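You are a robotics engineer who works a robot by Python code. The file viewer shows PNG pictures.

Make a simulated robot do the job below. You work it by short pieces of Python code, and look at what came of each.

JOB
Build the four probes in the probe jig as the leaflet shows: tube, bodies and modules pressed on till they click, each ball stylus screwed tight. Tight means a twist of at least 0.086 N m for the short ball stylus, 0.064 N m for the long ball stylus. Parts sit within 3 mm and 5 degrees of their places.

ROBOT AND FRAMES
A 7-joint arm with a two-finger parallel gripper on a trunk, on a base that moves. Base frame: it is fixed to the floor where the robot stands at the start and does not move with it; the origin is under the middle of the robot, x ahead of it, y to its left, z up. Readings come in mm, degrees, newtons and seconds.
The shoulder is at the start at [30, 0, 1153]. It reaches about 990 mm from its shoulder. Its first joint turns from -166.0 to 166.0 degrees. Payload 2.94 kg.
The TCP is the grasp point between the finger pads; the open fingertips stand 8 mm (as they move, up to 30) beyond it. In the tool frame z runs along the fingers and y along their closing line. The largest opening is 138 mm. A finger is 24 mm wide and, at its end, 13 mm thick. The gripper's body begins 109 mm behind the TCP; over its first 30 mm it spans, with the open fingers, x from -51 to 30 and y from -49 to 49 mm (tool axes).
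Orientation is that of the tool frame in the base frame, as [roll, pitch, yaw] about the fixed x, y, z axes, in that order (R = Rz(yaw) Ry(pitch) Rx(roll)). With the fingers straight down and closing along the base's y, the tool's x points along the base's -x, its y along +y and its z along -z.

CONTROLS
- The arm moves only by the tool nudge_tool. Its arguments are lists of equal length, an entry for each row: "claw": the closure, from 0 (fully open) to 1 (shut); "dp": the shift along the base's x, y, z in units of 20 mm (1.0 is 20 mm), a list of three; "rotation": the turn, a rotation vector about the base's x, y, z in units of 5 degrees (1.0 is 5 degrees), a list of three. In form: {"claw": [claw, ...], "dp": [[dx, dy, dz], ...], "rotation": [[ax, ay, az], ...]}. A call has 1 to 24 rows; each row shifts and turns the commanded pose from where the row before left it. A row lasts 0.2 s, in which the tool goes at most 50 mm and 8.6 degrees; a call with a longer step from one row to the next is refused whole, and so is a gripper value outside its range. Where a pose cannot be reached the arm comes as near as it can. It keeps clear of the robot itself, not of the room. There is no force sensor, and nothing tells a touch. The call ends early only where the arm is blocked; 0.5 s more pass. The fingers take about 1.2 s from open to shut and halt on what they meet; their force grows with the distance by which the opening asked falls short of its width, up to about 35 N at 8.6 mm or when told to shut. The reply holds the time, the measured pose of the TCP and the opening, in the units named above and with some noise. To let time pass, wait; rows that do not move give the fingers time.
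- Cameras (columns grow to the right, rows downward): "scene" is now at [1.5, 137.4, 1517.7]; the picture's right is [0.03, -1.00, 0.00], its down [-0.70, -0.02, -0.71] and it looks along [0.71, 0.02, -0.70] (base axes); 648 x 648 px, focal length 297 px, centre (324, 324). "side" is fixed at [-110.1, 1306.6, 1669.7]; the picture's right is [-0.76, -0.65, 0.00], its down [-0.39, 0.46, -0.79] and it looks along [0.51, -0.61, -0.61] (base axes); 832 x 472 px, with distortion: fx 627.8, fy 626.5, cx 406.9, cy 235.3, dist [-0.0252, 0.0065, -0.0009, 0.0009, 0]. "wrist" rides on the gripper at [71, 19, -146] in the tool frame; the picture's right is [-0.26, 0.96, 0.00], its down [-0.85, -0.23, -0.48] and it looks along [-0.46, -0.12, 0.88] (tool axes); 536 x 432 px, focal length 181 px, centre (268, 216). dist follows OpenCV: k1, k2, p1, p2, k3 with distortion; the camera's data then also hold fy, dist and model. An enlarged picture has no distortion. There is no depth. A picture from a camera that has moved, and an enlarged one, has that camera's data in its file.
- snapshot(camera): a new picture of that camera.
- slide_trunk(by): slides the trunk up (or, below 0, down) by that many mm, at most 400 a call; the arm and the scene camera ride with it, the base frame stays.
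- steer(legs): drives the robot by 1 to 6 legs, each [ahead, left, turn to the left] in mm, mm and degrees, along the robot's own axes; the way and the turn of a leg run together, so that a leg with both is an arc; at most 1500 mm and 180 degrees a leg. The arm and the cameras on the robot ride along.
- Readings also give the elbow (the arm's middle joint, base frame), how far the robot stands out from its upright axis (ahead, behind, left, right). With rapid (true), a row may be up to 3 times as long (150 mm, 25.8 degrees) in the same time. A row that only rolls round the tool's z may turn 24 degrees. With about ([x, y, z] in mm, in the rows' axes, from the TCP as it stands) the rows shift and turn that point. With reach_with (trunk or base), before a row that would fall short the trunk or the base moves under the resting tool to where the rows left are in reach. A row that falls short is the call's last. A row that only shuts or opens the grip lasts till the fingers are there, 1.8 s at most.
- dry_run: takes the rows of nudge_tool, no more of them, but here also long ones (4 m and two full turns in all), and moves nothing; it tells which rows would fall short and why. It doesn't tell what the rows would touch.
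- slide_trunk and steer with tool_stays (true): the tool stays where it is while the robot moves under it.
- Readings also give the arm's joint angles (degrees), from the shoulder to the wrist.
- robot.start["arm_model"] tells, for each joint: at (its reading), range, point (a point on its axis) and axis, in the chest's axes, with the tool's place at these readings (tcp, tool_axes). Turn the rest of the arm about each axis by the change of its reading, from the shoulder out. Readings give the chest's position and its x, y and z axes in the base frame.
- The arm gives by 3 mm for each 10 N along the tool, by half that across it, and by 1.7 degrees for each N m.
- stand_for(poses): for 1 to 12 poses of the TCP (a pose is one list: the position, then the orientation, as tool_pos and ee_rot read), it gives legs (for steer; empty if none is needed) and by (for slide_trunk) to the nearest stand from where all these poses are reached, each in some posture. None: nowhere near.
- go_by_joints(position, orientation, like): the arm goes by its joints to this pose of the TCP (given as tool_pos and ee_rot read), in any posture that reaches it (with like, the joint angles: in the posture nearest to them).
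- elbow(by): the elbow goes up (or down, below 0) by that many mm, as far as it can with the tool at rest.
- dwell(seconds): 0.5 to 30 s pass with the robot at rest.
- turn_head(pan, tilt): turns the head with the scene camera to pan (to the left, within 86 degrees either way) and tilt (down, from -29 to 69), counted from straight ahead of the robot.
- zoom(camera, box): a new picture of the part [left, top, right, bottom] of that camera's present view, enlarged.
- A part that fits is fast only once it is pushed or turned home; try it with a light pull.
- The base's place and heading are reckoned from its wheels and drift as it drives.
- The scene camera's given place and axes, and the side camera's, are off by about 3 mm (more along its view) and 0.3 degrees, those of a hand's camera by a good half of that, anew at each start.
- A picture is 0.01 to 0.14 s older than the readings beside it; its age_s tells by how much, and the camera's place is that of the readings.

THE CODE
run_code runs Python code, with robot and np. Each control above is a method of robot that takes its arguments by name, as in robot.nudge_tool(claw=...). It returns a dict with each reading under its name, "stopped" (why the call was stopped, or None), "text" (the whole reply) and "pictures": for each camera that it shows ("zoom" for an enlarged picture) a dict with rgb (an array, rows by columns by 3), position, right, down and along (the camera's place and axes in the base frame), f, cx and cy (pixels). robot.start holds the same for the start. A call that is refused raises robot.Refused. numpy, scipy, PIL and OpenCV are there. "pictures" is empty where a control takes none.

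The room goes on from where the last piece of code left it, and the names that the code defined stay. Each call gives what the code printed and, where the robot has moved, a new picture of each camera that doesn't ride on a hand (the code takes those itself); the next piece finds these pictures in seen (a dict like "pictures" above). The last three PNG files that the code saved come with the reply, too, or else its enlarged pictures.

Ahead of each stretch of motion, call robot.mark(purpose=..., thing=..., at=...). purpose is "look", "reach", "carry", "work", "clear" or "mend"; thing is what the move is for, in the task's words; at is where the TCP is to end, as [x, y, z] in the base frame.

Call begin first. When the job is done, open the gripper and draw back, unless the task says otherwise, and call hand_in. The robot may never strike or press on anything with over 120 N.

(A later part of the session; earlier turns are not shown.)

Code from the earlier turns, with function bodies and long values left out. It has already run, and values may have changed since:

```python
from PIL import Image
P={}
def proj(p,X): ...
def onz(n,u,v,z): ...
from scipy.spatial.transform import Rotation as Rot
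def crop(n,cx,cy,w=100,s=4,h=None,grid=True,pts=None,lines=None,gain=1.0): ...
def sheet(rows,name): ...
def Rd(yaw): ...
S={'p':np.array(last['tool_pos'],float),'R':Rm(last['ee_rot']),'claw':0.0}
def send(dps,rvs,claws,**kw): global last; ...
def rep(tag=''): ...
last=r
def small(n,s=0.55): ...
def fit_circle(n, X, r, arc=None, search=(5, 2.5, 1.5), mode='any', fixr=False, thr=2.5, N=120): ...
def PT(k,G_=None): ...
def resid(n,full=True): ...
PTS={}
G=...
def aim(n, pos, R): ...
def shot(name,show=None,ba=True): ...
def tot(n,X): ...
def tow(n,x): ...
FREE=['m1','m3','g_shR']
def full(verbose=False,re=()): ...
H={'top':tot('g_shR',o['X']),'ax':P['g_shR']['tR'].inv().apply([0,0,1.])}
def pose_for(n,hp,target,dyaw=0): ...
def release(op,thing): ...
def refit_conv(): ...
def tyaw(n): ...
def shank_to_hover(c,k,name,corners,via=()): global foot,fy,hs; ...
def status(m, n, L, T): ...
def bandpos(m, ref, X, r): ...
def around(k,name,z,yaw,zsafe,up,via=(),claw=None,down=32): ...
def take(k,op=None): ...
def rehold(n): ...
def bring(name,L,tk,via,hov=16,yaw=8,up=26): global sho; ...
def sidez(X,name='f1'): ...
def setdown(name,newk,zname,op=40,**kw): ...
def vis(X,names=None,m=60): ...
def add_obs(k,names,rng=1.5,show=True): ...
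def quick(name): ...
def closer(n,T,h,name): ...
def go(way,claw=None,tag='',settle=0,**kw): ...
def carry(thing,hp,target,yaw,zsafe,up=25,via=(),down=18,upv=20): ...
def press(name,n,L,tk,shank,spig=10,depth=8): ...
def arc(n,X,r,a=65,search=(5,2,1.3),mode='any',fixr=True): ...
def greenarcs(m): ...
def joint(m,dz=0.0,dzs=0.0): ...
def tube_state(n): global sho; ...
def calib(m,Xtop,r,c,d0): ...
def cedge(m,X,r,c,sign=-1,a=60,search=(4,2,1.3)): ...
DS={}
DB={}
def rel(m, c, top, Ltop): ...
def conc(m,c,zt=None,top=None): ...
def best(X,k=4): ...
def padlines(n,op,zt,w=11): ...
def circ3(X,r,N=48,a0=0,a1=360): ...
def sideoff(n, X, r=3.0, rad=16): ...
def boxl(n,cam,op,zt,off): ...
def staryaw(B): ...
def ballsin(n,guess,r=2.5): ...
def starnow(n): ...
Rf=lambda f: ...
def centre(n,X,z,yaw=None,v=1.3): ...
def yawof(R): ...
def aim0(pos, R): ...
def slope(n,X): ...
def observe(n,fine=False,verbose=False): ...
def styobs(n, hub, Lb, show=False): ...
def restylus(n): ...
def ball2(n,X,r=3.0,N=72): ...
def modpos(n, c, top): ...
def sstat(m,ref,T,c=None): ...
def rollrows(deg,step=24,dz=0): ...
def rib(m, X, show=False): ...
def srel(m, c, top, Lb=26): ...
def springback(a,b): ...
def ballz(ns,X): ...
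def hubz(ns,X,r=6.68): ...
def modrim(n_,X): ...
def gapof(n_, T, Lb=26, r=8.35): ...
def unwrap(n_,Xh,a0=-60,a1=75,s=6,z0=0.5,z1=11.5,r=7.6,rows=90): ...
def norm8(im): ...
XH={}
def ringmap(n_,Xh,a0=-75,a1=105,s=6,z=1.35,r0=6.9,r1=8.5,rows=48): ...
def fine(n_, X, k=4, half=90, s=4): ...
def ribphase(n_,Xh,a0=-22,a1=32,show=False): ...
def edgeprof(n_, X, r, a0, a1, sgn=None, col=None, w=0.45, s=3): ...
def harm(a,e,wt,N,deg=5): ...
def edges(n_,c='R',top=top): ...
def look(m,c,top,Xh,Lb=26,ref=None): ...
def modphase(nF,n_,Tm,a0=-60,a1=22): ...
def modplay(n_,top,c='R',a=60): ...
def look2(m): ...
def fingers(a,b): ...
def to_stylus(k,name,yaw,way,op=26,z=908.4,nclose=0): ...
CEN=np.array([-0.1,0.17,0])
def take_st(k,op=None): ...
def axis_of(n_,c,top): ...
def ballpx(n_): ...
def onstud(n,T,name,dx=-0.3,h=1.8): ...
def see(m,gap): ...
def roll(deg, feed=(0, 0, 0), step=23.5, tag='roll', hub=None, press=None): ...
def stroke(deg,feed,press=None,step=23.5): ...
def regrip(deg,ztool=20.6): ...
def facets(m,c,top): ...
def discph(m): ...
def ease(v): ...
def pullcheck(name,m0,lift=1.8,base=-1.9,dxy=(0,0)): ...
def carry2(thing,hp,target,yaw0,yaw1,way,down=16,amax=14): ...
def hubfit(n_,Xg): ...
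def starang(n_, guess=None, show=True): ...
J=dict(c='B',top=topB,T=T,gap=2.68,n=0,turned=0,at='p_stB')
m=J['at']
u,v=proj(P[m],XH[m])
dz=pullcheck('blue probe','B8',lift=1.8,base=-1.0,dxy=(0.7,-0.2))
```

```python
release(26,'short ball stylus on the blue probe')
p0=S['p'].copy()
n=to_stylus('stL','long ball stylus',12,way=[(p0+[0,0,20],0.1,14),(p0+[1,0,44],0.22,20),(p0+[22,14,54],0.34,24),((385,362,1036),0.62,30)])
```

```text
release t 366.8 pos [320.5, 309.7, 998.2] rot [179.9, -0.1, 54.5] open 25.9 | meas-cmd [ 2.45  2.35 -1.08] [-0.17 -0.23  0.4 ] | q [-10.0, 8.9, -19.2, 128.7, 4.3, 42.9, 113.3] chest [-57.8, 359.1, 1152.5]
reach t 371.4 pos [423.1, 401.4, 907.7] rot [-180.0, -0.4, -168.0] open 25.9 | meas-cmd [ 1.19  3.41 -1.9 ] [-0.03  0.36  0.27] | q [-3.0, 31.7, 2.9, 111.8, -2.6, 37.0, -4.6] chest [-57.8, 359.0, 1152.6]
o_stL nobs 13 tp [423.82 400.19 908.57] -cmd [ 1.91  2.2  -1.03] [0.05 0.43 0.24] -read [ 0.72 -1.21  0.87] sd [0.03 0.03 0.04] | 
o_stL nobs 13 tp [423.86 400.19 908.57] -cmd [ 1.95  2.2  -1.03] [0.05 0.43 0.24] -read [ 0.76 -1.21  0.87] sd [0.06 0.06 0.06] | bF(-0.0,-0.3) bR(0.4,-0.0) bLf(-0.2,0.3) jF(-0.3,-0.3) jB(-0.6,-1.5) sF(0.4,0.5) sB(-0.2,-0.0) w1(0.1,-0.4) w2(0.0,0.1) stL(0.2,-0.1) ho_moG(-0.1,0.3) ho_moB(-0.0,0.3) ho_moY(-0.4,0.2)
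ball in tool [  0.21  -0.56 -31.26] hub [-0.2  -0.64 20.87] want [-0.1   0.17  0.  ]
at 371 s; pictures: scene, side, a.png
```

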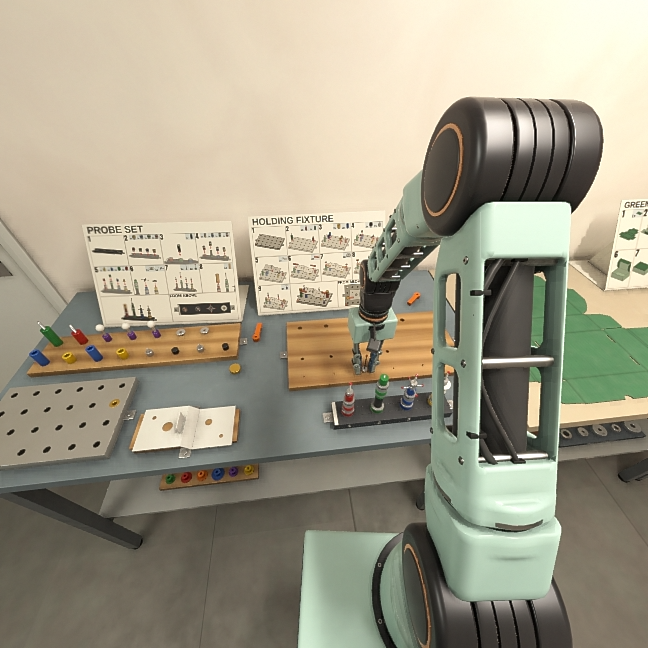

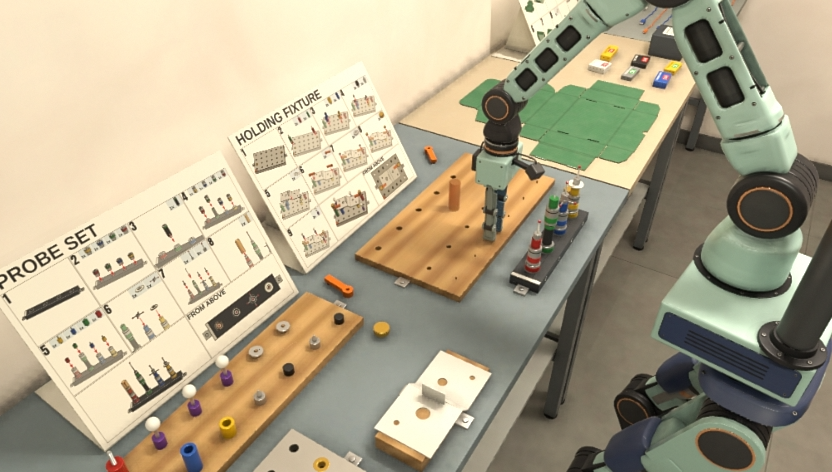

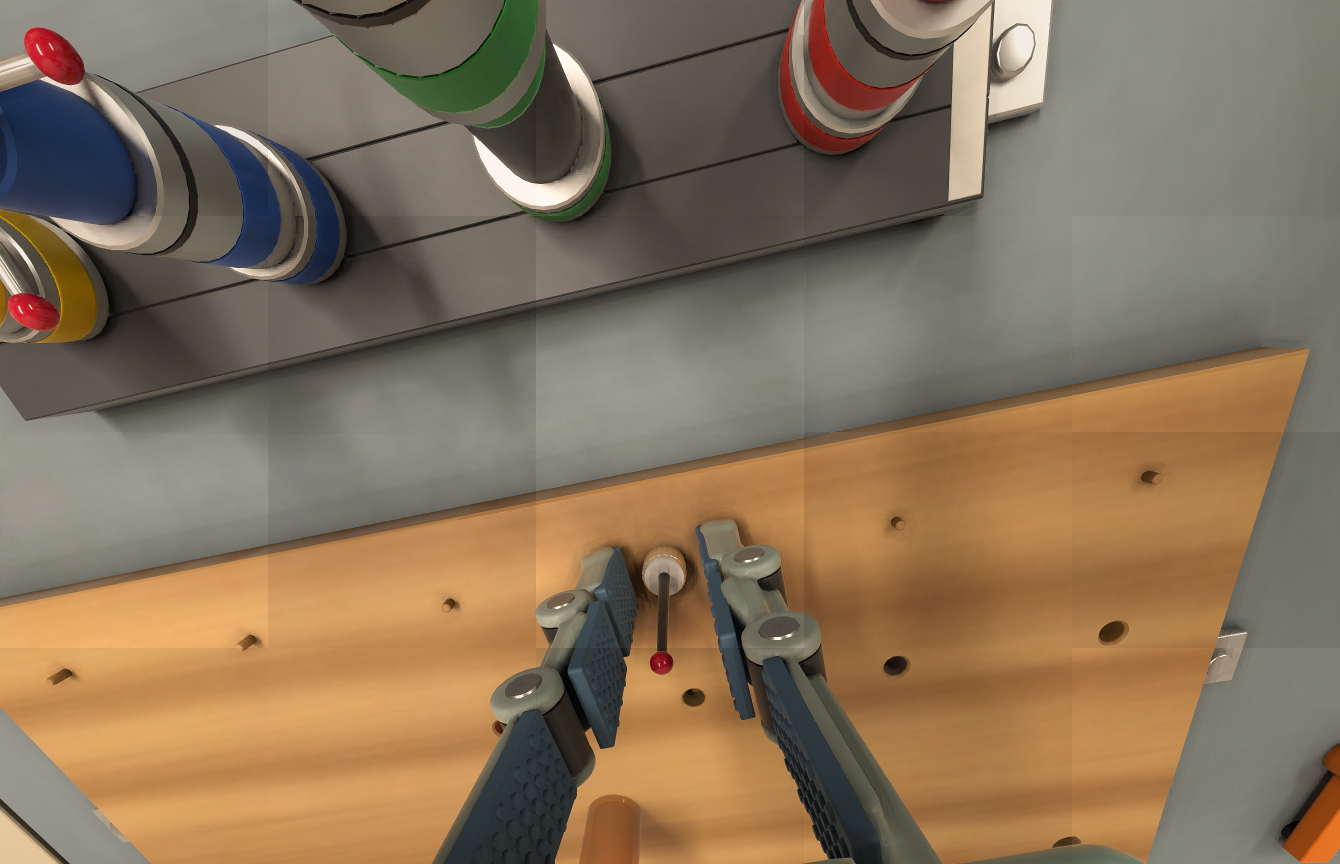

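```python
n='o_stL';p=P[n];Rw=Rd(yawof(p['tR']));dR=(Rw*p['tR'].inv()).as_rotvec(degrees=True)
want=np.r_[PT('stL')[:2],887.7]-Rw.apply([CEN[0],CEN[1],20.7]);dp=want-p['tp'];print(dR,dp)
robot.mark(purpose='reach',thing='long ball stylus',at=want.round(1).tolist())
send([dp*0.8,np.zeros(3)],[dR*0.8,np.zeros(3)],[1.0,1.0]);rep('grip')
PTS['stL']['on']=False;k='stL';Lb=52.1
g='g_'+k;shot(g);full(re=[g])
X=PT(k)-[0,0,Lb];b=onz(g,*ball2(g,PT(k))['uv'],PT(k)[2]);h=hubfit(g,b-[0,0,Lb]);print('moved',(h-X).round(2),(b-PT(k)).round(2))
H.clear();H.update(top=tot(g,h),ball=tot(g,b),Lb=Lb,k=k,g=g,ax=np.array([0,0,-1.]));print('in tool',H['top'],H['ball'])
u,v=proj(P[g],h);sheet([[crop(g,u,v+60,320,3,pts=[proj(P[g],h),proj(P[g],b)])]],'b.png')
```

```text
[ 0.01 -0.46 -0.  ] [ 0.1  -0.78 -0.17]
grip t 371.9 pos [422.8, 401.2, 907.7] rot [-179.9, 0.1, -168.1] open 14.3 | meas-cmd [ 0.81  3.83 -1.76] [-0.03  0.22  0.17] | q [-3.1, 31.4, 2.8, 112.3, -2.6, 36.2, -4.5] chest [-58.0, 359.0, 1152.6]
g_stL nobs 12 tp [423.57 399.84 908.64] -cmd [ 1.58  2.46 -0.82] [0.05 0.27 0.21] -read [ 0.77 -1.36  0.94] sd [0.04 0.05 0.05] | 
moved [0.16 0.35 0.  ] [0.08 0.25 0.  ]
in tool [-0.6  -0.01 20.91] [ -0.56  -0.1  -31.19]
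at 372 s; pictures: scene, side, b.png
```

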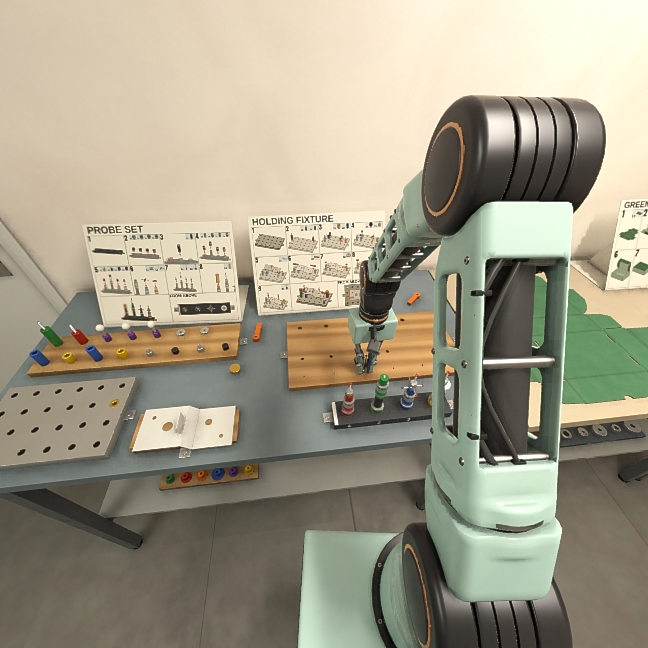

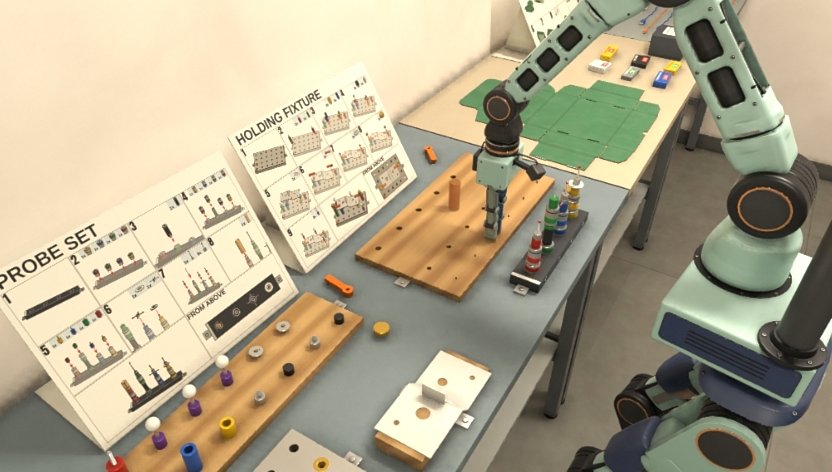

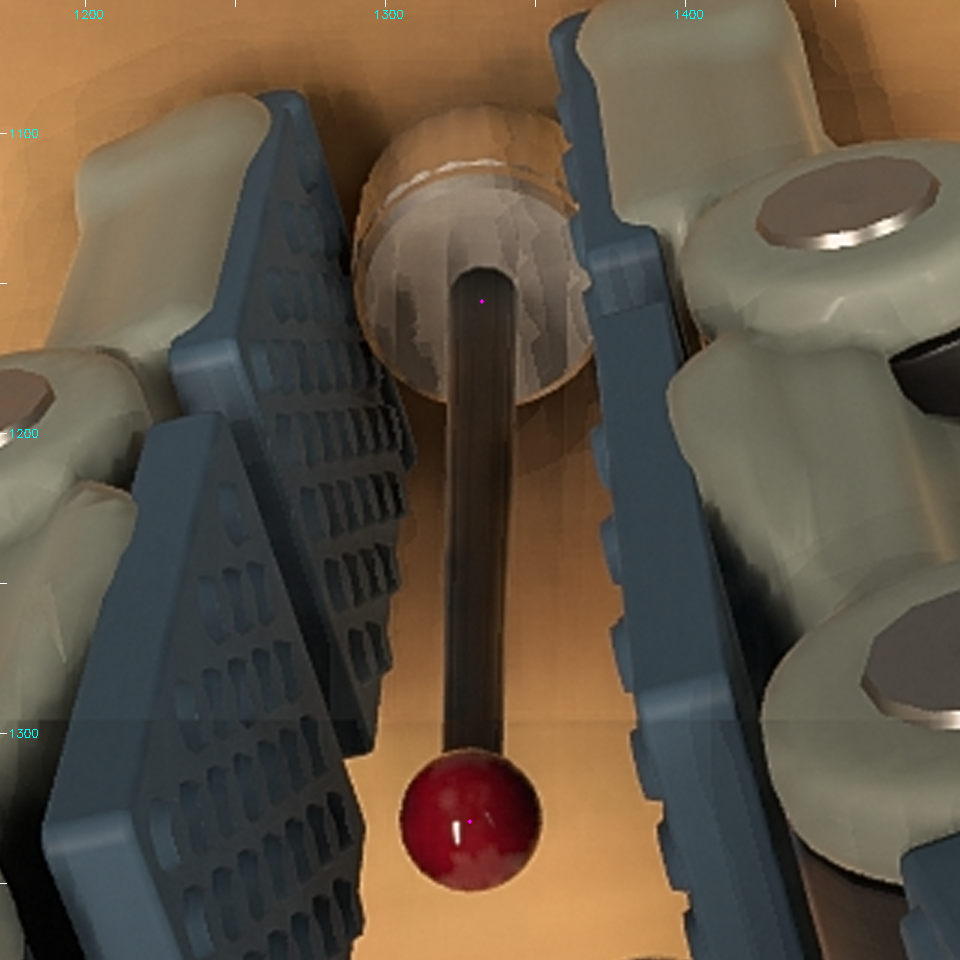

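```python
for n in ['g_stA','h_stA','p_stA','h_stB','p_stB','h_stC','p_stC']:
    if n in P: print(n,P[n]['tp'].round(2),round(yawof(P[n]['tR']),1))
print([k for k in P if 'moG' in k or k.startswith('t')])
print(DB,DS)
topG=np.array([311.02,378.64,1008.5])
sidez(topG-[0,0,30]);print(P['f1']['rgb'].shape)
for z in [0.65,5.65,7.65]: print(proj(P['f1'],topG+[0,0,z]))
u,v=proj(P['f1'],topG);sheet([[crop('f1',u,v+10,150,6,pts=[proj(P['f1'],topG+[0,0,z]) for z in (0.65,5.65,7.65)])]],'b.png')
```

```text
g_stA [519.66 255.35 907.06] 115.1
h_stA [301.92 448.63 999.56] 158.0
p_stA [300.8  447.82 993.08] 157.9
h_stB [ 320.31  308.9  1008.65] 139.6
p_stB [ 320.14  309.65 1002.56] 139.6
h_stC [ 330.98  239.56 1007.71] 126.1
p_stC [ 330.42  240.48 1001.28] 126.1
['o_moG', 'g_moG', 'h_moG', 'p_moG', 'u_moG', 't0', 't1', 't2', 't3', 't4', 't5']
{'R': np.float64(31.509821117169604), 'G': np.float64(31.397019062313717), 'B': np.float64(31.26659857009054), 'Y': np.float64(31.589395952689777)} {'R': np.float64(12.90804955626692), 'G': np.float64(12.657811872241682), 'B': np.float64(12.618913499059868), 'Y': np.float64(12.839594763787098)}
(474, 832, 3)
[428.38 157.43]
[430.67 144.2 ]
[431.59 138.89]
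at 372 s; pictures: f1.png, b.png
```

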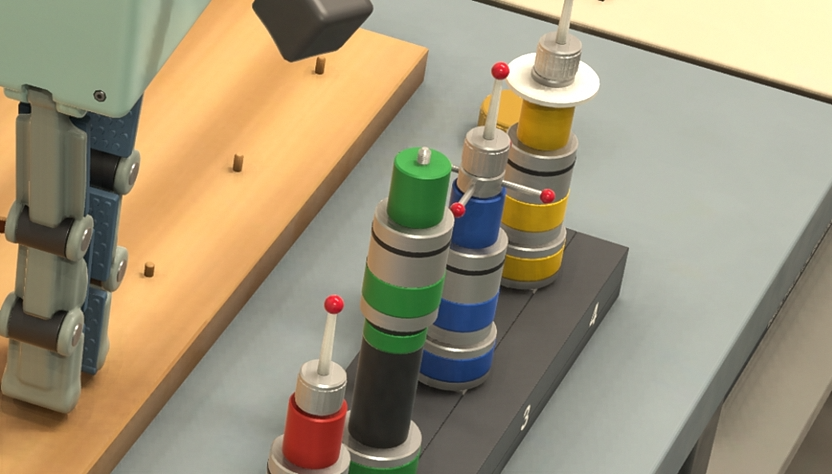

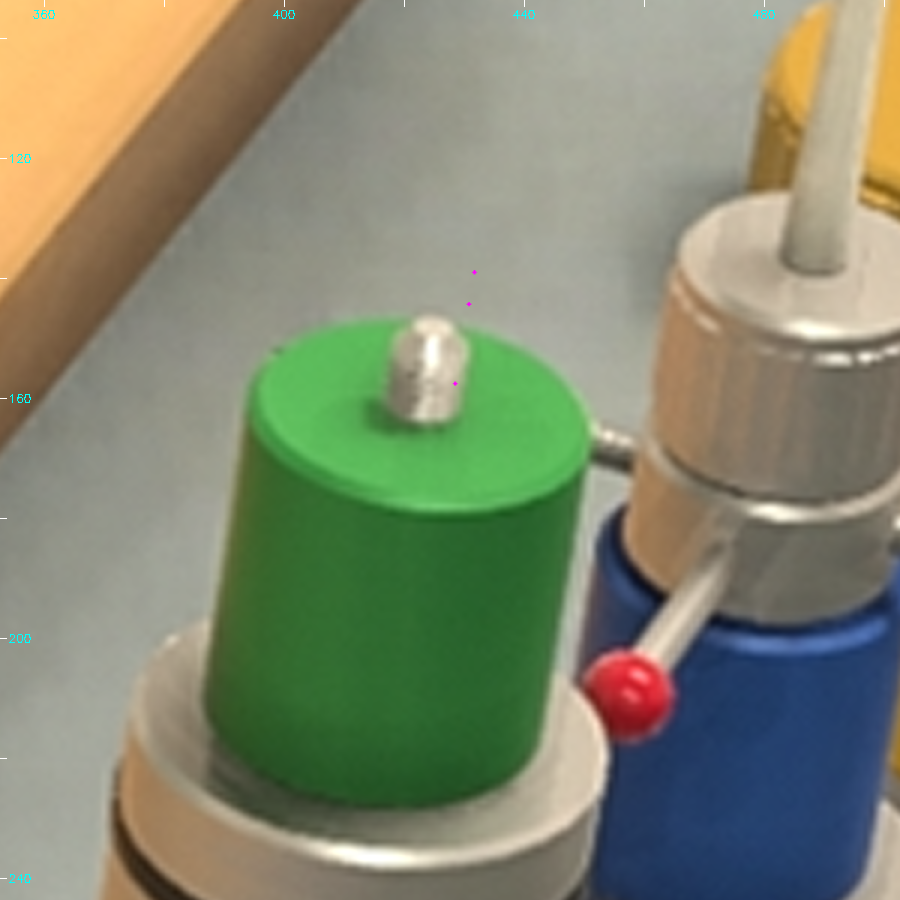

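```python
sho=H['top']-H['ax']*12;print(sho)
T=np.r_[topG[:2],1009.15]
FREE[:]=['h_stB','B2b','B4b','o_stL']
carry2('long ball stylus',sho,T+[0,0,8.5],12,155,way=[(S['p']+[0,0,40],0.12,22),((410,396,1020),0.42,32),((375,388,1060),0.66,32),((335,381.5,1070),0.87,28)],down=14,amax=8.4)
n='h_stL';shot(n);full(re=[n]);resid(n);FREE.append(n)
print('shoulder at',tow(n,sho).round(2),'T',T,'ball px',ballpx(n),'axis',np.degrees(P[n]['tR'].apply([0,0,1])[:2]).round(2),last['joint angles'])
Image.fromarray(small(n,0.5)).save('a.png')
u,v=proj(P[n],T);sheet([[crop(n,u,v,300,3,pts=[(u,v)])]],'b.png')
```

```text
[-0.6  -0.01 32.91]
24 rows, most 13.6 8.2
carry t 377.0 pos [312.6, 380.1, 1049.4] rot [-180.0, 0.2, -25.2] open 14.3 | meas-cmd [ 3.13  3.09 -2.08] [-0.2   0.13  0.08] | q [22.5, 1.6, 26.3, 126.8, -0.8, 51.8, -150.6] chest [-57.9, 359.0, 1152.6]
h_stL nobs 13 tp [ 312.12  379.43 1049.99] -cmd [ 2.65  2.42 -1.49] [-0.21  0.09 -0.02] -read [-0.48 -0.67  0.59] sd [0.13 0.17 0.15] | 
h_stL nobs 13 tp [ 312.15  379.43 1050.06] -cmd [ 2.68  2.42 -1.43] [-0.22  0.1  -0.02] -read [-0.45 -0.67  0.66] sd [0.14 0.18 0.16] | bF(0.2,-0.0) bB(-0.4,-0.2) bLf(0.1,0.3) jF(-1.0,-0.2) jB(-0.5,-0.6) jR(-1.2,0.9) sF(0.2,0.1) sB(0.0,-0.1) ho_moR(0.2,0.1) ho_moG(0.2,-0.1) ho_moB(0.0,0.0) ho_moY(0.1,0.2) ho_boR(0.1,-0.0)
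shoulder at [ 311.53  379.74 1017.15] T [ 311.02  378.64 1009.15] ball px [-1.31  0.25] axis [-0.15  0.07] [22.5, 1.6, 26.3, 126.8, -0.8, 51.8, -150.6]
at 377 s; pictures: scene, side, a.png, b.png
```

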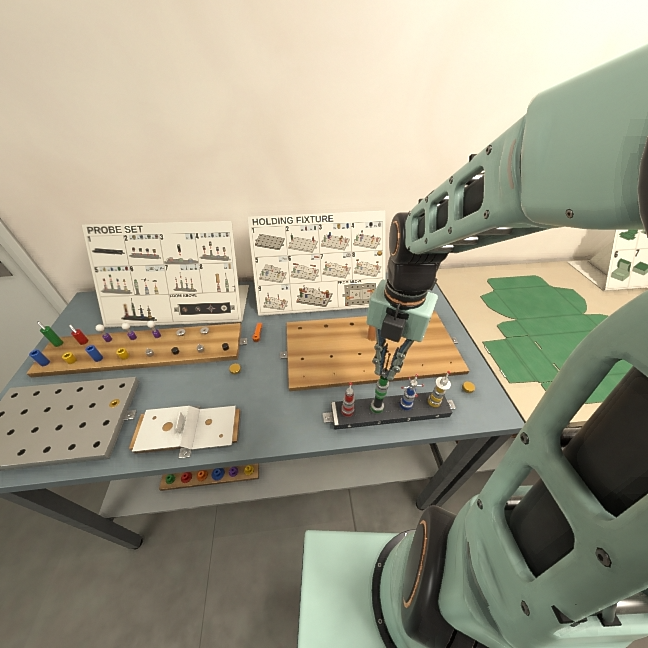

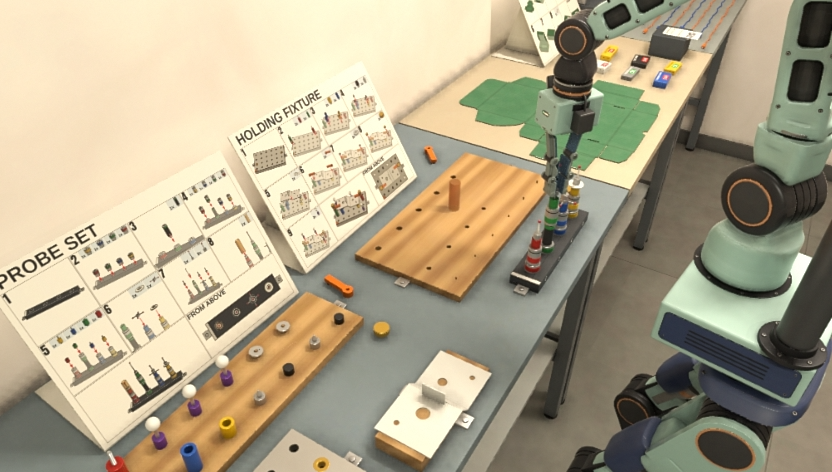

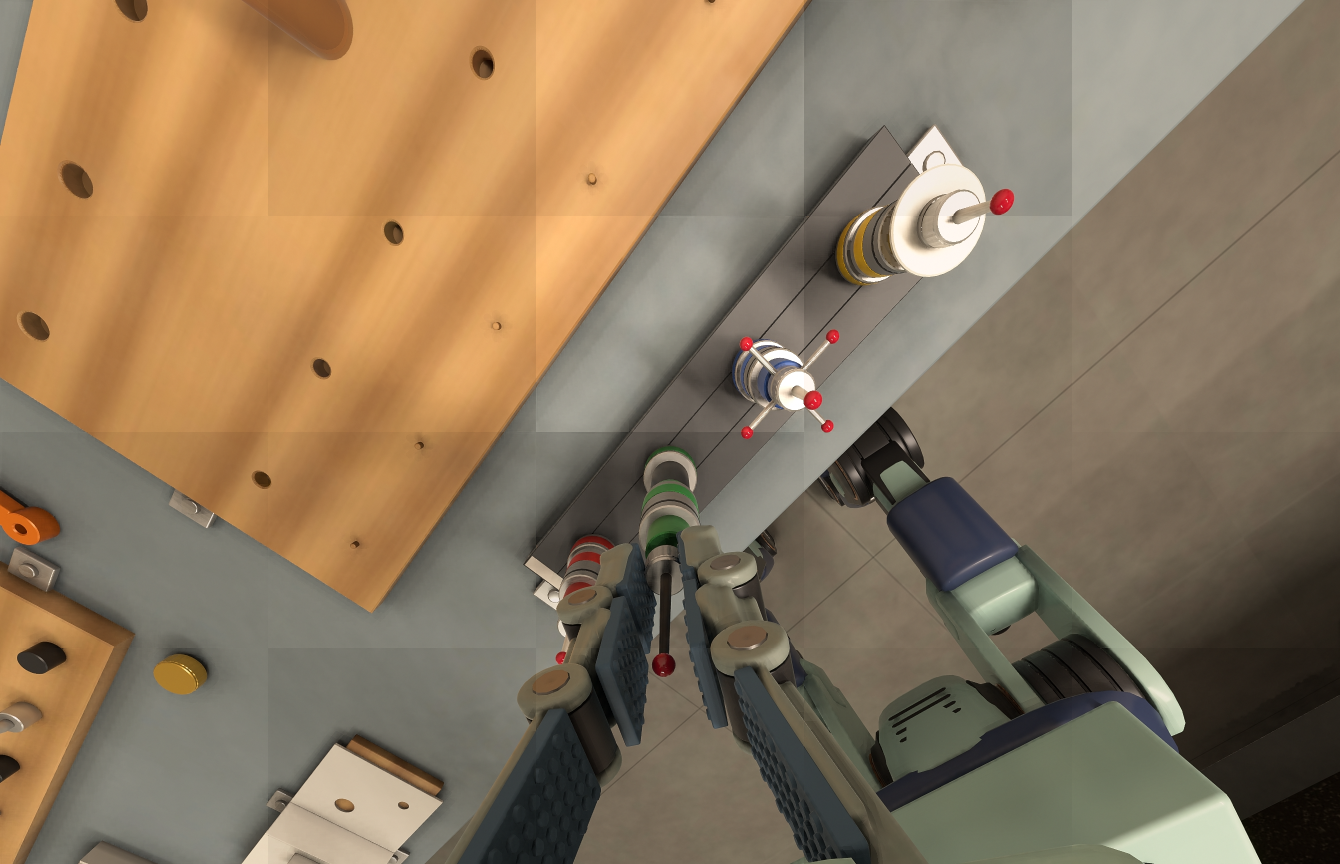

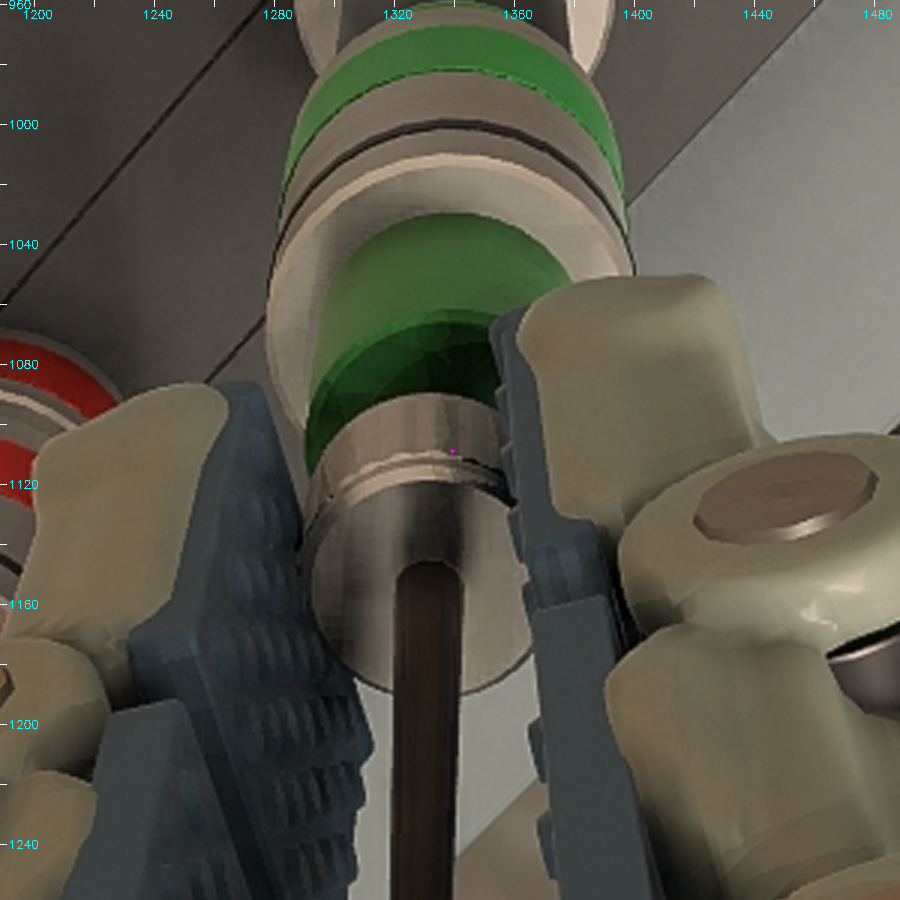

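```python
if DS['G']<30: DS['G']+=50.15
n='h_stL';axis_of(n,'G',topG)
o=fit_circle(n,topG,9.0,arc=(-70,70),search=(3,2,1.2),fixr=True,N=240,thr=2);print('rim',o['X'].round(2),o['frac'])
o2=fit_circle(n,topG+[0,0,0.65],8.4,arc=(-70,70),search=(2,1.5,1.2),fixr=True,N=240,thr=2);print('face',o2['X'].round(2),o2['frac'])
o3=fit_circle(n,topG-[0,0,19.35],9.0,arc=(-70,70),search=(3,2,1.2),fixr=True,N=240,thr=2);print('foot',o3['X'].round(2),o3['frac'])
Xh=tow(n,H['top']);h=hubfit(n,Xh);b=onz(n,*ball2(n,tow(n,H['ball']))['uv'],tow(n,H['ball'])[2]);print('hub',tot(n,h).round(2),'ball',tot(n,b).round(2))
print(PTS['j_moG'],G.get('z_jmoG'),G.get('r_mo'))
a=np.radians(np.arange(0,360,6));cc=lambda X,r:[proj(P[n],X+r*np.array([np.cos(t),np.sin(t),0])) for t in a]
u,v=proj(P[n],T);sheet([[crop(n,u,v-30,160,6,pts=cc(o['X'],9.0)+cc(o3['X'],9.0))]],'b.png')
print(facets(n,'G',topG))
```

```text
h_stL body top [-0.06  0.05] 0.89 band [-0.16  0.1 ] 1.0 shank [-0.3   0.15] 1.0
rim [ 310.96  378.77 1008.5 ] 0.6236559139784946
face [ 310.99  378.8  1009.15] 0.6236559139784946
foot [310.69 378.98 989.15] 0.956989247311828
hub [-0.57  0.02 20.91] ball [ -0.55  -0.26 -31.19]
{'z': 'z_jmoG', 'kind': 'circ', 'on': True, 'r': 9.0, 'rs': [9.0], 'seen': True} 1008.5054393466489 None
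body 7.97 (18) | shank 8.54 (9) | body top 8.39 (25) | lean [ 0.14 -0.06]
at 377 s; pictures: b.png
```

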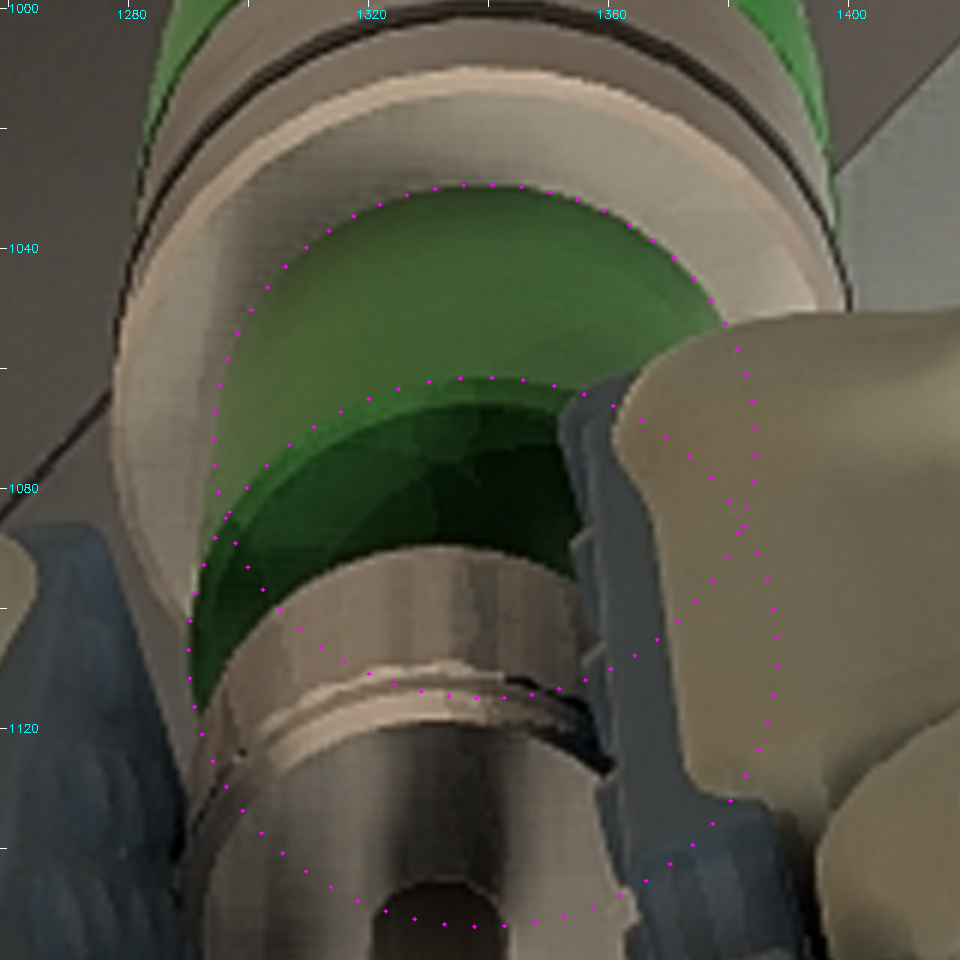

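```python
topG=np.array([310.97,378.77,1008.5]);T=np.r_[topG[:2],1009.15];H['top']=np.array([-0.57,0.03,20.91]);H['ball']=np.array([-0.55,-0.26,-31.19]);sho=H['top']+[0,0.06,12]
n='h_stL';robot.mark(purpose='carry',thing='long ball stylus',at=(T-P[n]['tR'].apply(sho)+[0,0,2.6]).round(1).tolist())
a=aim(n,*pose_for(n,sho,T+[-0.1,0,5.9]));go([(*a,1.6)],tag='over stud')
n='h2_stL';shot(n);print('shoulder at',(tow(n,sho)-T).round(2),'ball px',ballpx(n),'axis',np.degrees(P[n]['tR'].apply([0,0,1])[:2]).round(2))
o=fit_circle(n,topG,9.0,arc=(-70,70),search=(3,2,1.2),fixr=True,N=240,thr=2);print('rim',(o['X']-topG).round(2),o['frac']);axis_of(n,'G',topG)
```

```text
over stud t 377.8 pos [311.3, 378.8, 1049.8] rot [-180.0, 0.2, -25.2] open 14.3 | meas-cmd [2.56 2.61 0.41] [-0.13  0.28  0.08] | q [22.6, 1.6, 26.2, 127.1, -0.7, 51.6, -150.8] chest [-57.9, 359.0, 1152.6]
h2_stL nobs 13 tp [ 311.03  377.77 1048.76] -cmd [ 2.29  1.58 -0.63] [-0.13  0.23 -0.04] -read [-0.27 -1.03 -1.04] sd [0.12 0.17 0.15] | 
shoulder at [-0.56 -0.79  6.7 ] ball px [ 0.03 -0.03] axis [-0.13  0.09]
rim [-0.01 -0.08  0.  ] 0.7096774193548387
h2_stL body top [-0.03 -0.19] 0.94 band [-0.11 -0.13] 1.0 shank [-0.24 -0.02] 0.99
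at 378 s; pictures: scene, side, 4302_zoom.png, 4303_zoom.png, 4304_zoom.png
```

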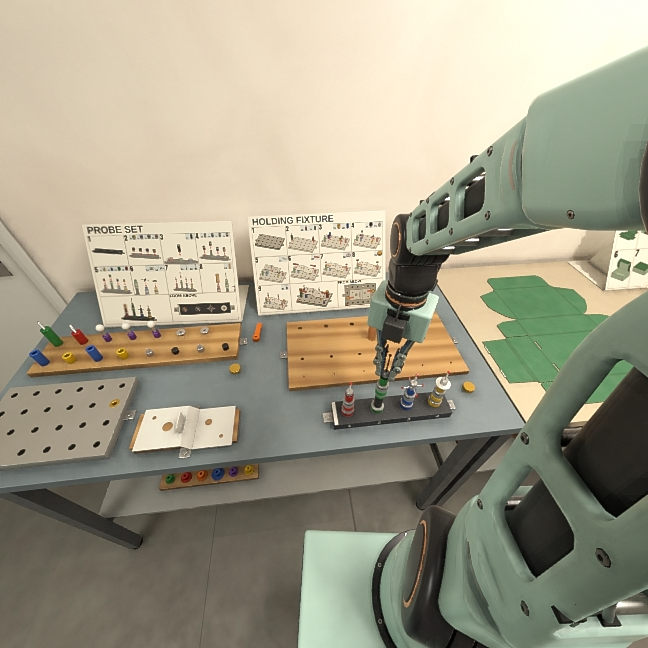

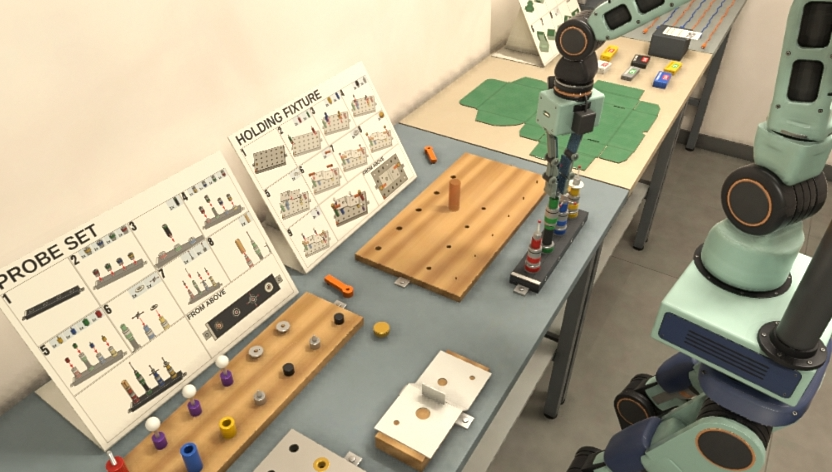

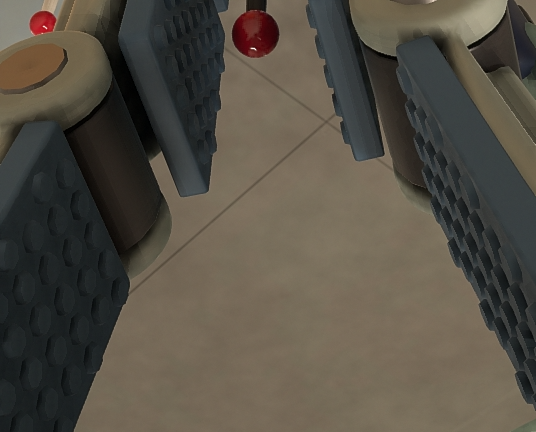

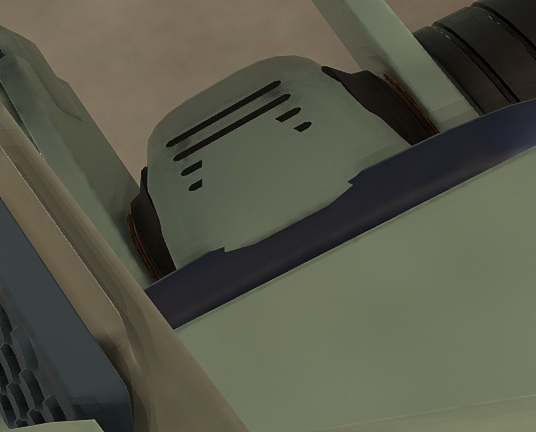

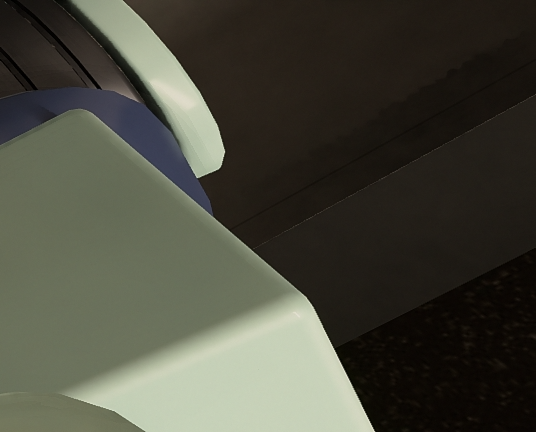

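```python
n='h2_stL';e=np.array([-0.2,-0.35,0])
a=aim(n,*pose_for(n,sho,T+e+[0,0,5.4]));b=aim(n,*pose_for(n,sho,T+e+[0,0,4.0]));c=aim(n,*pose_for(n,sho,T+e+[0,0,1.9]))
go([(*a,1.4),(*b,1.4),(*c,1.4)],tag='on stud')
m='p_stL';shot(m);sstat(m,n,T);axis_of(m,'G',topG)
u,v=proj(P[m],T);sheet([[crop(q,u,v-10,200,3) for q in ['h2_stL',m]]],'b.png')
```

```text
on stud t 378.9 pos [309.8, 379.5, 1044.3] rot [-179.6, -0.3, -25.4] open 14.3 | meas-cmd [ 0.77  2.82 -0.29] [ 0.11 -0.22 -0.12] | q [22.5, 1.7, 26.2, 127.8, -0.8, 50.3, -150.6] chest [-58.1, 359.0, 1152.7]
p_stL nobs 13 tp [ 310.99  378.76 1044.74] -cmd [1.96 2.08 0.15] [-0.03 -0.18 -0.03] -read [ 1.19 -0.74  0.44] sd [0.12 0.17 0.15] | 
p_stL off [-0.3   0.21  2.68] push 2.6 N side [-0.34  0.5 ] rot err [-0.03 -0.18 -0.03] yaw 154.69 ball px [-0.13  0.07] axis [0.41 0.09]
p_stL body top [0.25 0.01] 0.82 band [ 0.17 -0.06] 1.0 shank [ 0.08 -0.12] 0.96
at 379 s; pictures: scene, side, b.png
```

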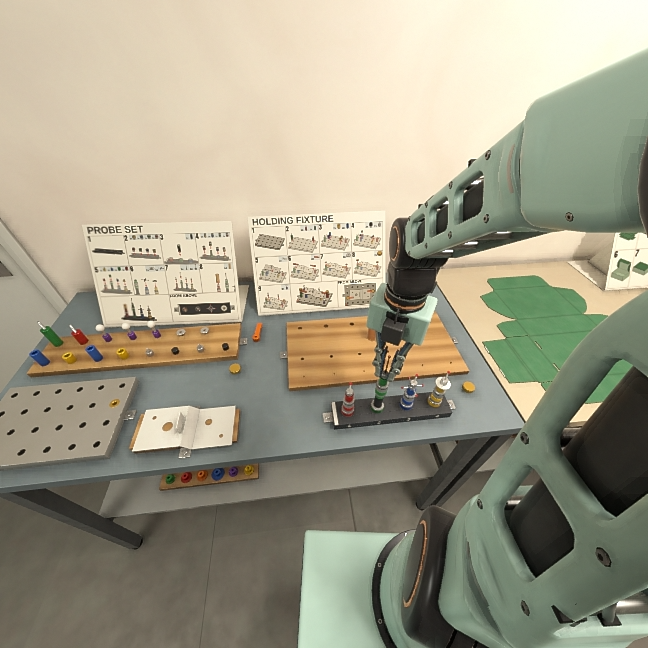

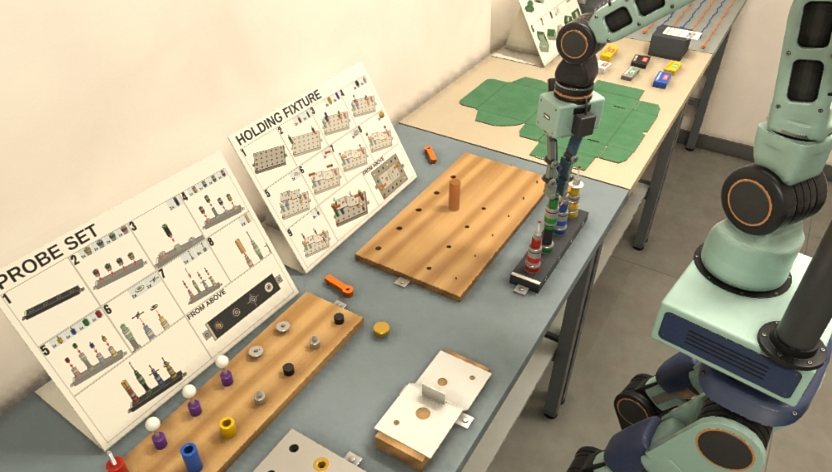

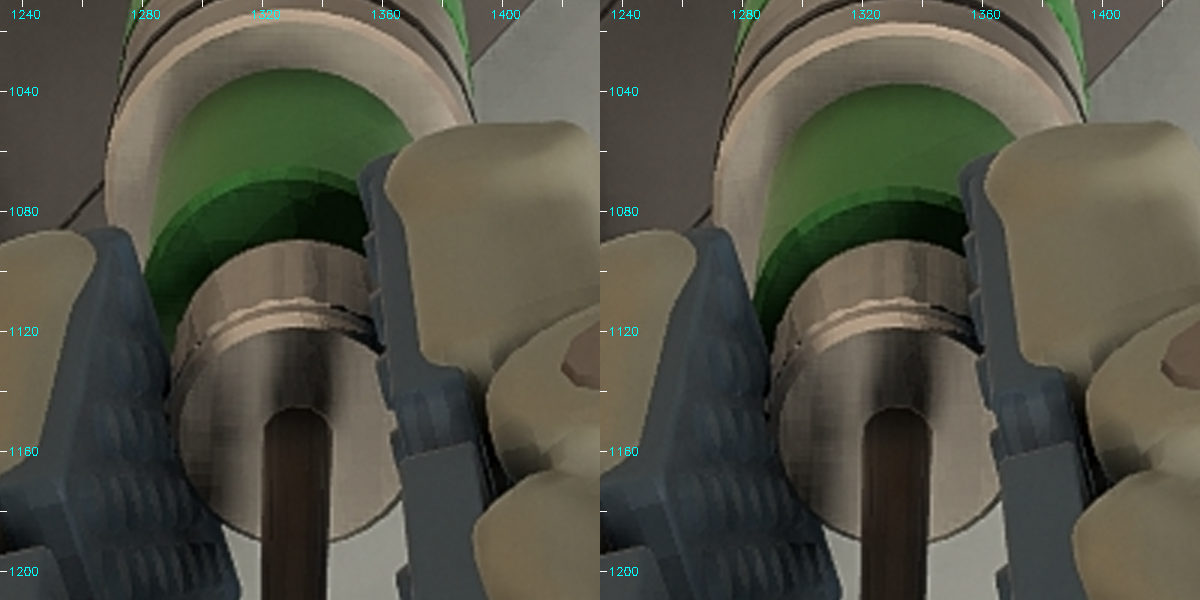

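```python
XH['p_stL']=hubfit('p_stL',tow('p_stL',H['top']))
J.clear();J.update(c='G',top=topG,T=T.copy(),gap=2.68,n=0,turned=0,at='p_stL',defl=[np.array([2.5,2.0,-1.1]),np.array([2.3,1.8,-0.9])])
robot.mark(purpose='work',thing='screw the long ball stylus onto the green probe',at=[311.0,378.8,1042.0])
stroke(320,(0,0,-0.6))
m=J['at'];axis_of(m,'G',topG);u,v=proj(P[m],XH[m]);sheet([[crop(q,u,v-20,200,3,gain=1.1) for q in ['p_stL',m]]],'b.png')
```

```text
screw t 382.4 pos [311.7, 377.3, 1044.5] rot [-180.0, -0.5, 14.9] open 14.3 | meas-cmd [2.53 0.23 0.51] [-0.   -0.26  0.18] | q [11.1, 1.7, 14.6, 127.7, -0.4, 50.1, 168.6] chest [-58.0, 359.1, 1152.6]
G1 nobs 14 tp [ 312.03  378.42 1044.28] -cmd [2.86 1.35 0.29] [ 0.02 -0.27  0.2 ] -read [ 0.33  1.12 -0.22] sd [0.16 0.12 0.13] | 
   G1 hub in tool [-0.59 -0.01 21.07] hub-stud [ 0.67 -0.45] ball-hub [-0.32  0.18] tp [ 312.03  378.42 1044.28] defl [2.86 1.35 0.29] yaw -165.1 err 0.20 ribs 3.2 room 11.8 j7 168.6
       body 8.05 (14) | shank 8.81 (14) | body top 7.56 (17) | lean [0.83 0.01]
   sank 0.46, gap by pitch 2.06, turned 320
G1 body top [ 1.31 -0.41] 0.96 band [ 0.92 -0.38] 1.0 shank [ 0.09 -0.4 ] 0.94
at 382 s; pictures: scene, side, b.png
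```

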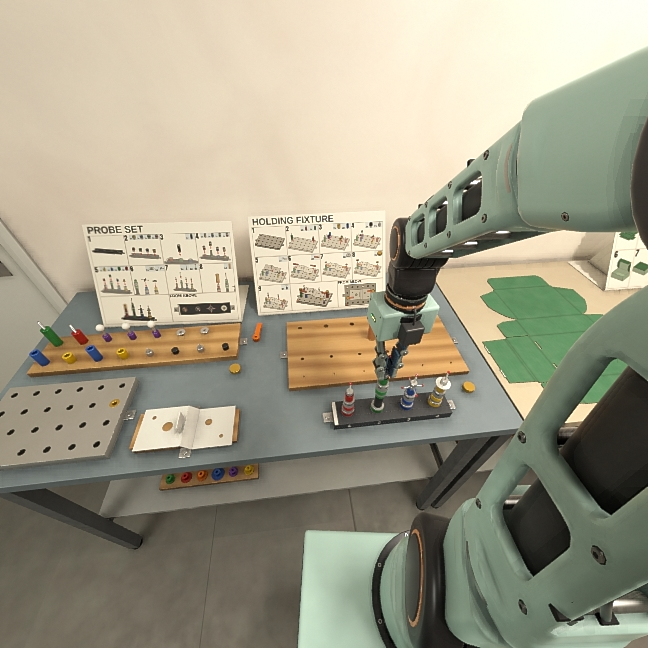

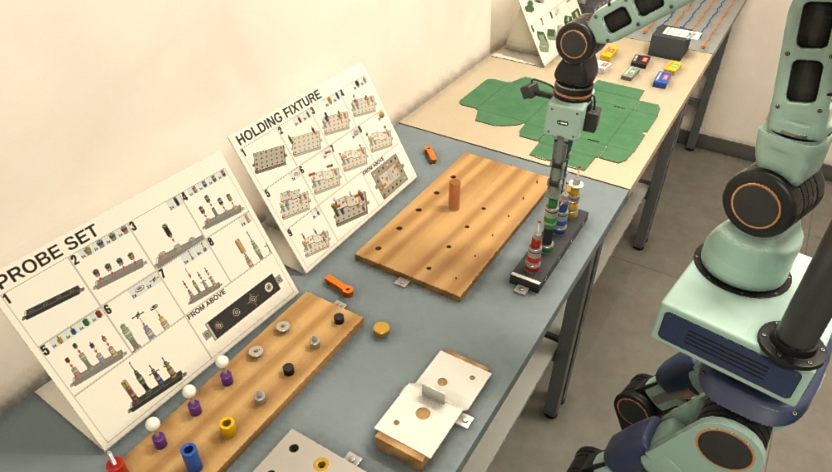

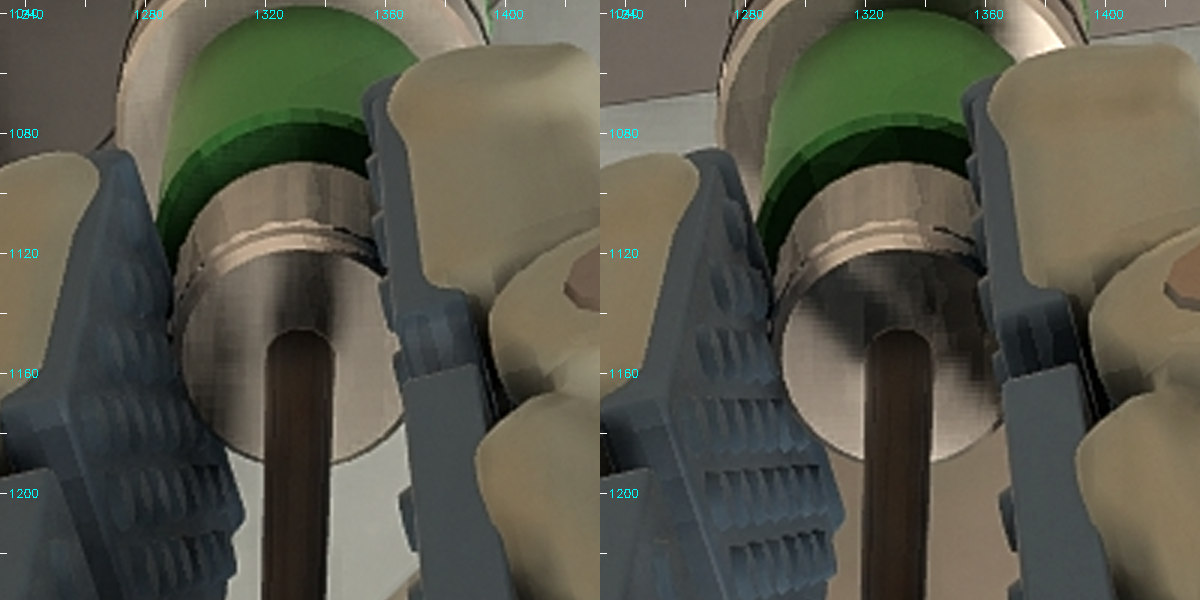

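```python
def roll(deg,feed=(0,0,0),step=23.5,tag='roll',hub=None,press=None):
    n=int(np.ceil(abs(deg)/step+1));w=np.ones(n);w[0]=w[-1]=0.5;w=w/w.sum();cw=np.r_[0,np.cumsum(w)]
    zt=S['R'].apply([0,0,1.]);feed=np.array([0,0,-feed]) if np.isscalar(feed) else np.array(feed,float)
    pos=cw[:,None]*feed;tilt=np.array(J.pop('tilt',(0,0,0)),float)
    if hub is not None:
        h=S['R'].apply([hub[0],hub[1],0]);pos=pos+np.array([h-Rot.from_rotvec(zt*deg*c,degrees=True).apply(h) for c in cw])
    if press is not None: pos=pos+np.clip((cw-press[1])/(press[2]-press[1]),0,1)[:,None]*np.array(press[0])
    Rs=[Rot.from_rotvec(tilt*c,degrees=True)*Rot.from_rotvec(zt*deg*c,degrees=True) for c in cw]
    rvs=[(b*a.inv()).as_rotvec(degrees=True) for a,b in zip(Rs[:-1],Rs[1:])];dps=list(np.diff(pos,axis=0));c=[S['claw']]*n
    try: send(dps,rvs,c)
    except robot.Refused as e:
        print('refused:',str(e)[:150]);send(dps,rvs,c,rapid=True)
    rep(tag)
zt=S['R'].apply([0,0,1.]);print('commanded axis',np.degrees(zt[:2]),'true',np.degrees(P['G1']['tR'].apply([0,0,1])[:2]))
err=np.array([-0.08,-0.1,0]);Rc=Rot.from_rotvec(-err,degrees=True);zw=Rc.apply([0,0,-1.]);J['tilt']=np.degrees(np.cross(zt,zw));print(J['tilt'])
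regrip(320,ztool=20.8);m=J['at'];axis_of(m,'G',topG);print('true',np.degrees(P[m]['tR'].apply([0,0,1])[:2]))
```

```text
commanded axis [0.23 0.13] true [0.49 0.14]
[-0.05  0.33  0.  ]
open t 383.0 pos [311.6, 377.3, 1044.6] rot [-180.0, -0.6, 14.9] open 22.3 | meas-cmd [2.43 0.23 0.61] [ 0.03 -0.36  0.18] | q [11.1, 1.6, 14.6, 127.8, -0.3, 50.1, 168.6] chest [-57.8, 359.1, 1152.5]
G1o nobs 14 tp [ 311.91  378.49 1044.3 ] -cmd [2.73 1.42 0.31] [ 0.01 -0.31  0.22] -read [ 0.31  1.19 -0.3 ] sd [0.17 0.12 0.13] | 
   G1o hub in tool [-1.6  -0.4  21.08] hub-stud [-0.52 -0.26] ball-hub [-0.45  0.16] tp [ 311.91  378.49 1044.3 ] defl [2.73 1.42 0.31] yaw -165.1 err 0.22 ribs 3.1 room 11.8 j7 168.6
       body 8.33 (18) | shank 7.80 (14) | body top 7.66 (27) | lean [0.17 0.09]
back t 386.7 pos [311.1, 379.6, 1045.3] rot [179.9, 0.1, -24.9] open 22.3 | meas-cmd [2.53 2.73 0.29] [-0.13  0.03  0.38] | q [14.6, 1.9, 18.5, 127.3, -0.9, 50.9, -150.8] chest [-58.0, 359.0, 1152.6]
G1b nobs 12 tp [ 311.51  378.94 1045.18] -cmd [2.94 2.07 0.18] [-0.18  0.01  0.27] -read [ 0.41 -0.66 -0.12] sd [0.15 0.17 0.16] | 
   G1b hub in tool [-0.8   0.6  21.98] hub-stud [-0.48 -0.07] ball-hub [-0.43  0.15] tp [ 311.51  378.94 1045.18] defl [2.94 2.07 0.18] yaw 155.0 err 0.27 ribs 8.6 room 11.4 j7 -150.8
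       body 8.16 (18) | shank 7.91 (10) | body top 8.08 (23) | lean [ 0.12 -0.11]
centre t 387.2 pos [311.6, 378.7, 1043.9] rot [179.9, 0.0, -25.2] open 22.3 | meas-cmd [ 3.81  1.89 -0.11] [-0.17 -0.06  0.08] | q [14.6, 1.9, 18.4, 127.6, -0.9, 50.7, -150.6] chest [-57.9, 359.0, 1152.6]
grip t 388.0 pos [311.6, 378.7, 1043.9] rot [179.9, 0.0, -25.2] open 14.5 | meas-cmd [ 3.81  1.89 -0.11] [-0.17 -0.06  0.08] | q [14.6, 1.9, 18.4, 127.6, -0.9, 50.7, -150.6] chest [-57.9, 359.0, 1152.6]
G1g nobs 12 tp [ 310.82  378.91 1044.27] -cmd [3.04 2.1  0.26] [-0.16  0.    0.05] -read [-0.78  0.21  0.37] sd [0.15 0.17 0.16] | 
   G1g hub in tool [-0.11  0.01 21.06] hub-stud [-0.29  0.15] ball-hub [-0.31  0.3 ] tp [ 310.82  378.91 1044.27] defl [3.04 2.1  0.26] yaw 154.8 err 0.05 ribs 8.7 room 11.1 j7 -150.6
       body 8.44 (15) | shank 8.49 (10) | body top 7.83 (26) | lean [ 0.22 -0.03]
G1g body top [ 0.41 -0.25] 0.88 band [ 0.25 -0.26] 1.0 shank [ 0.03 -0.23] 0.98
true [-0.1  -0.08]
at 388 s; pictures: scene, side, b.png
```

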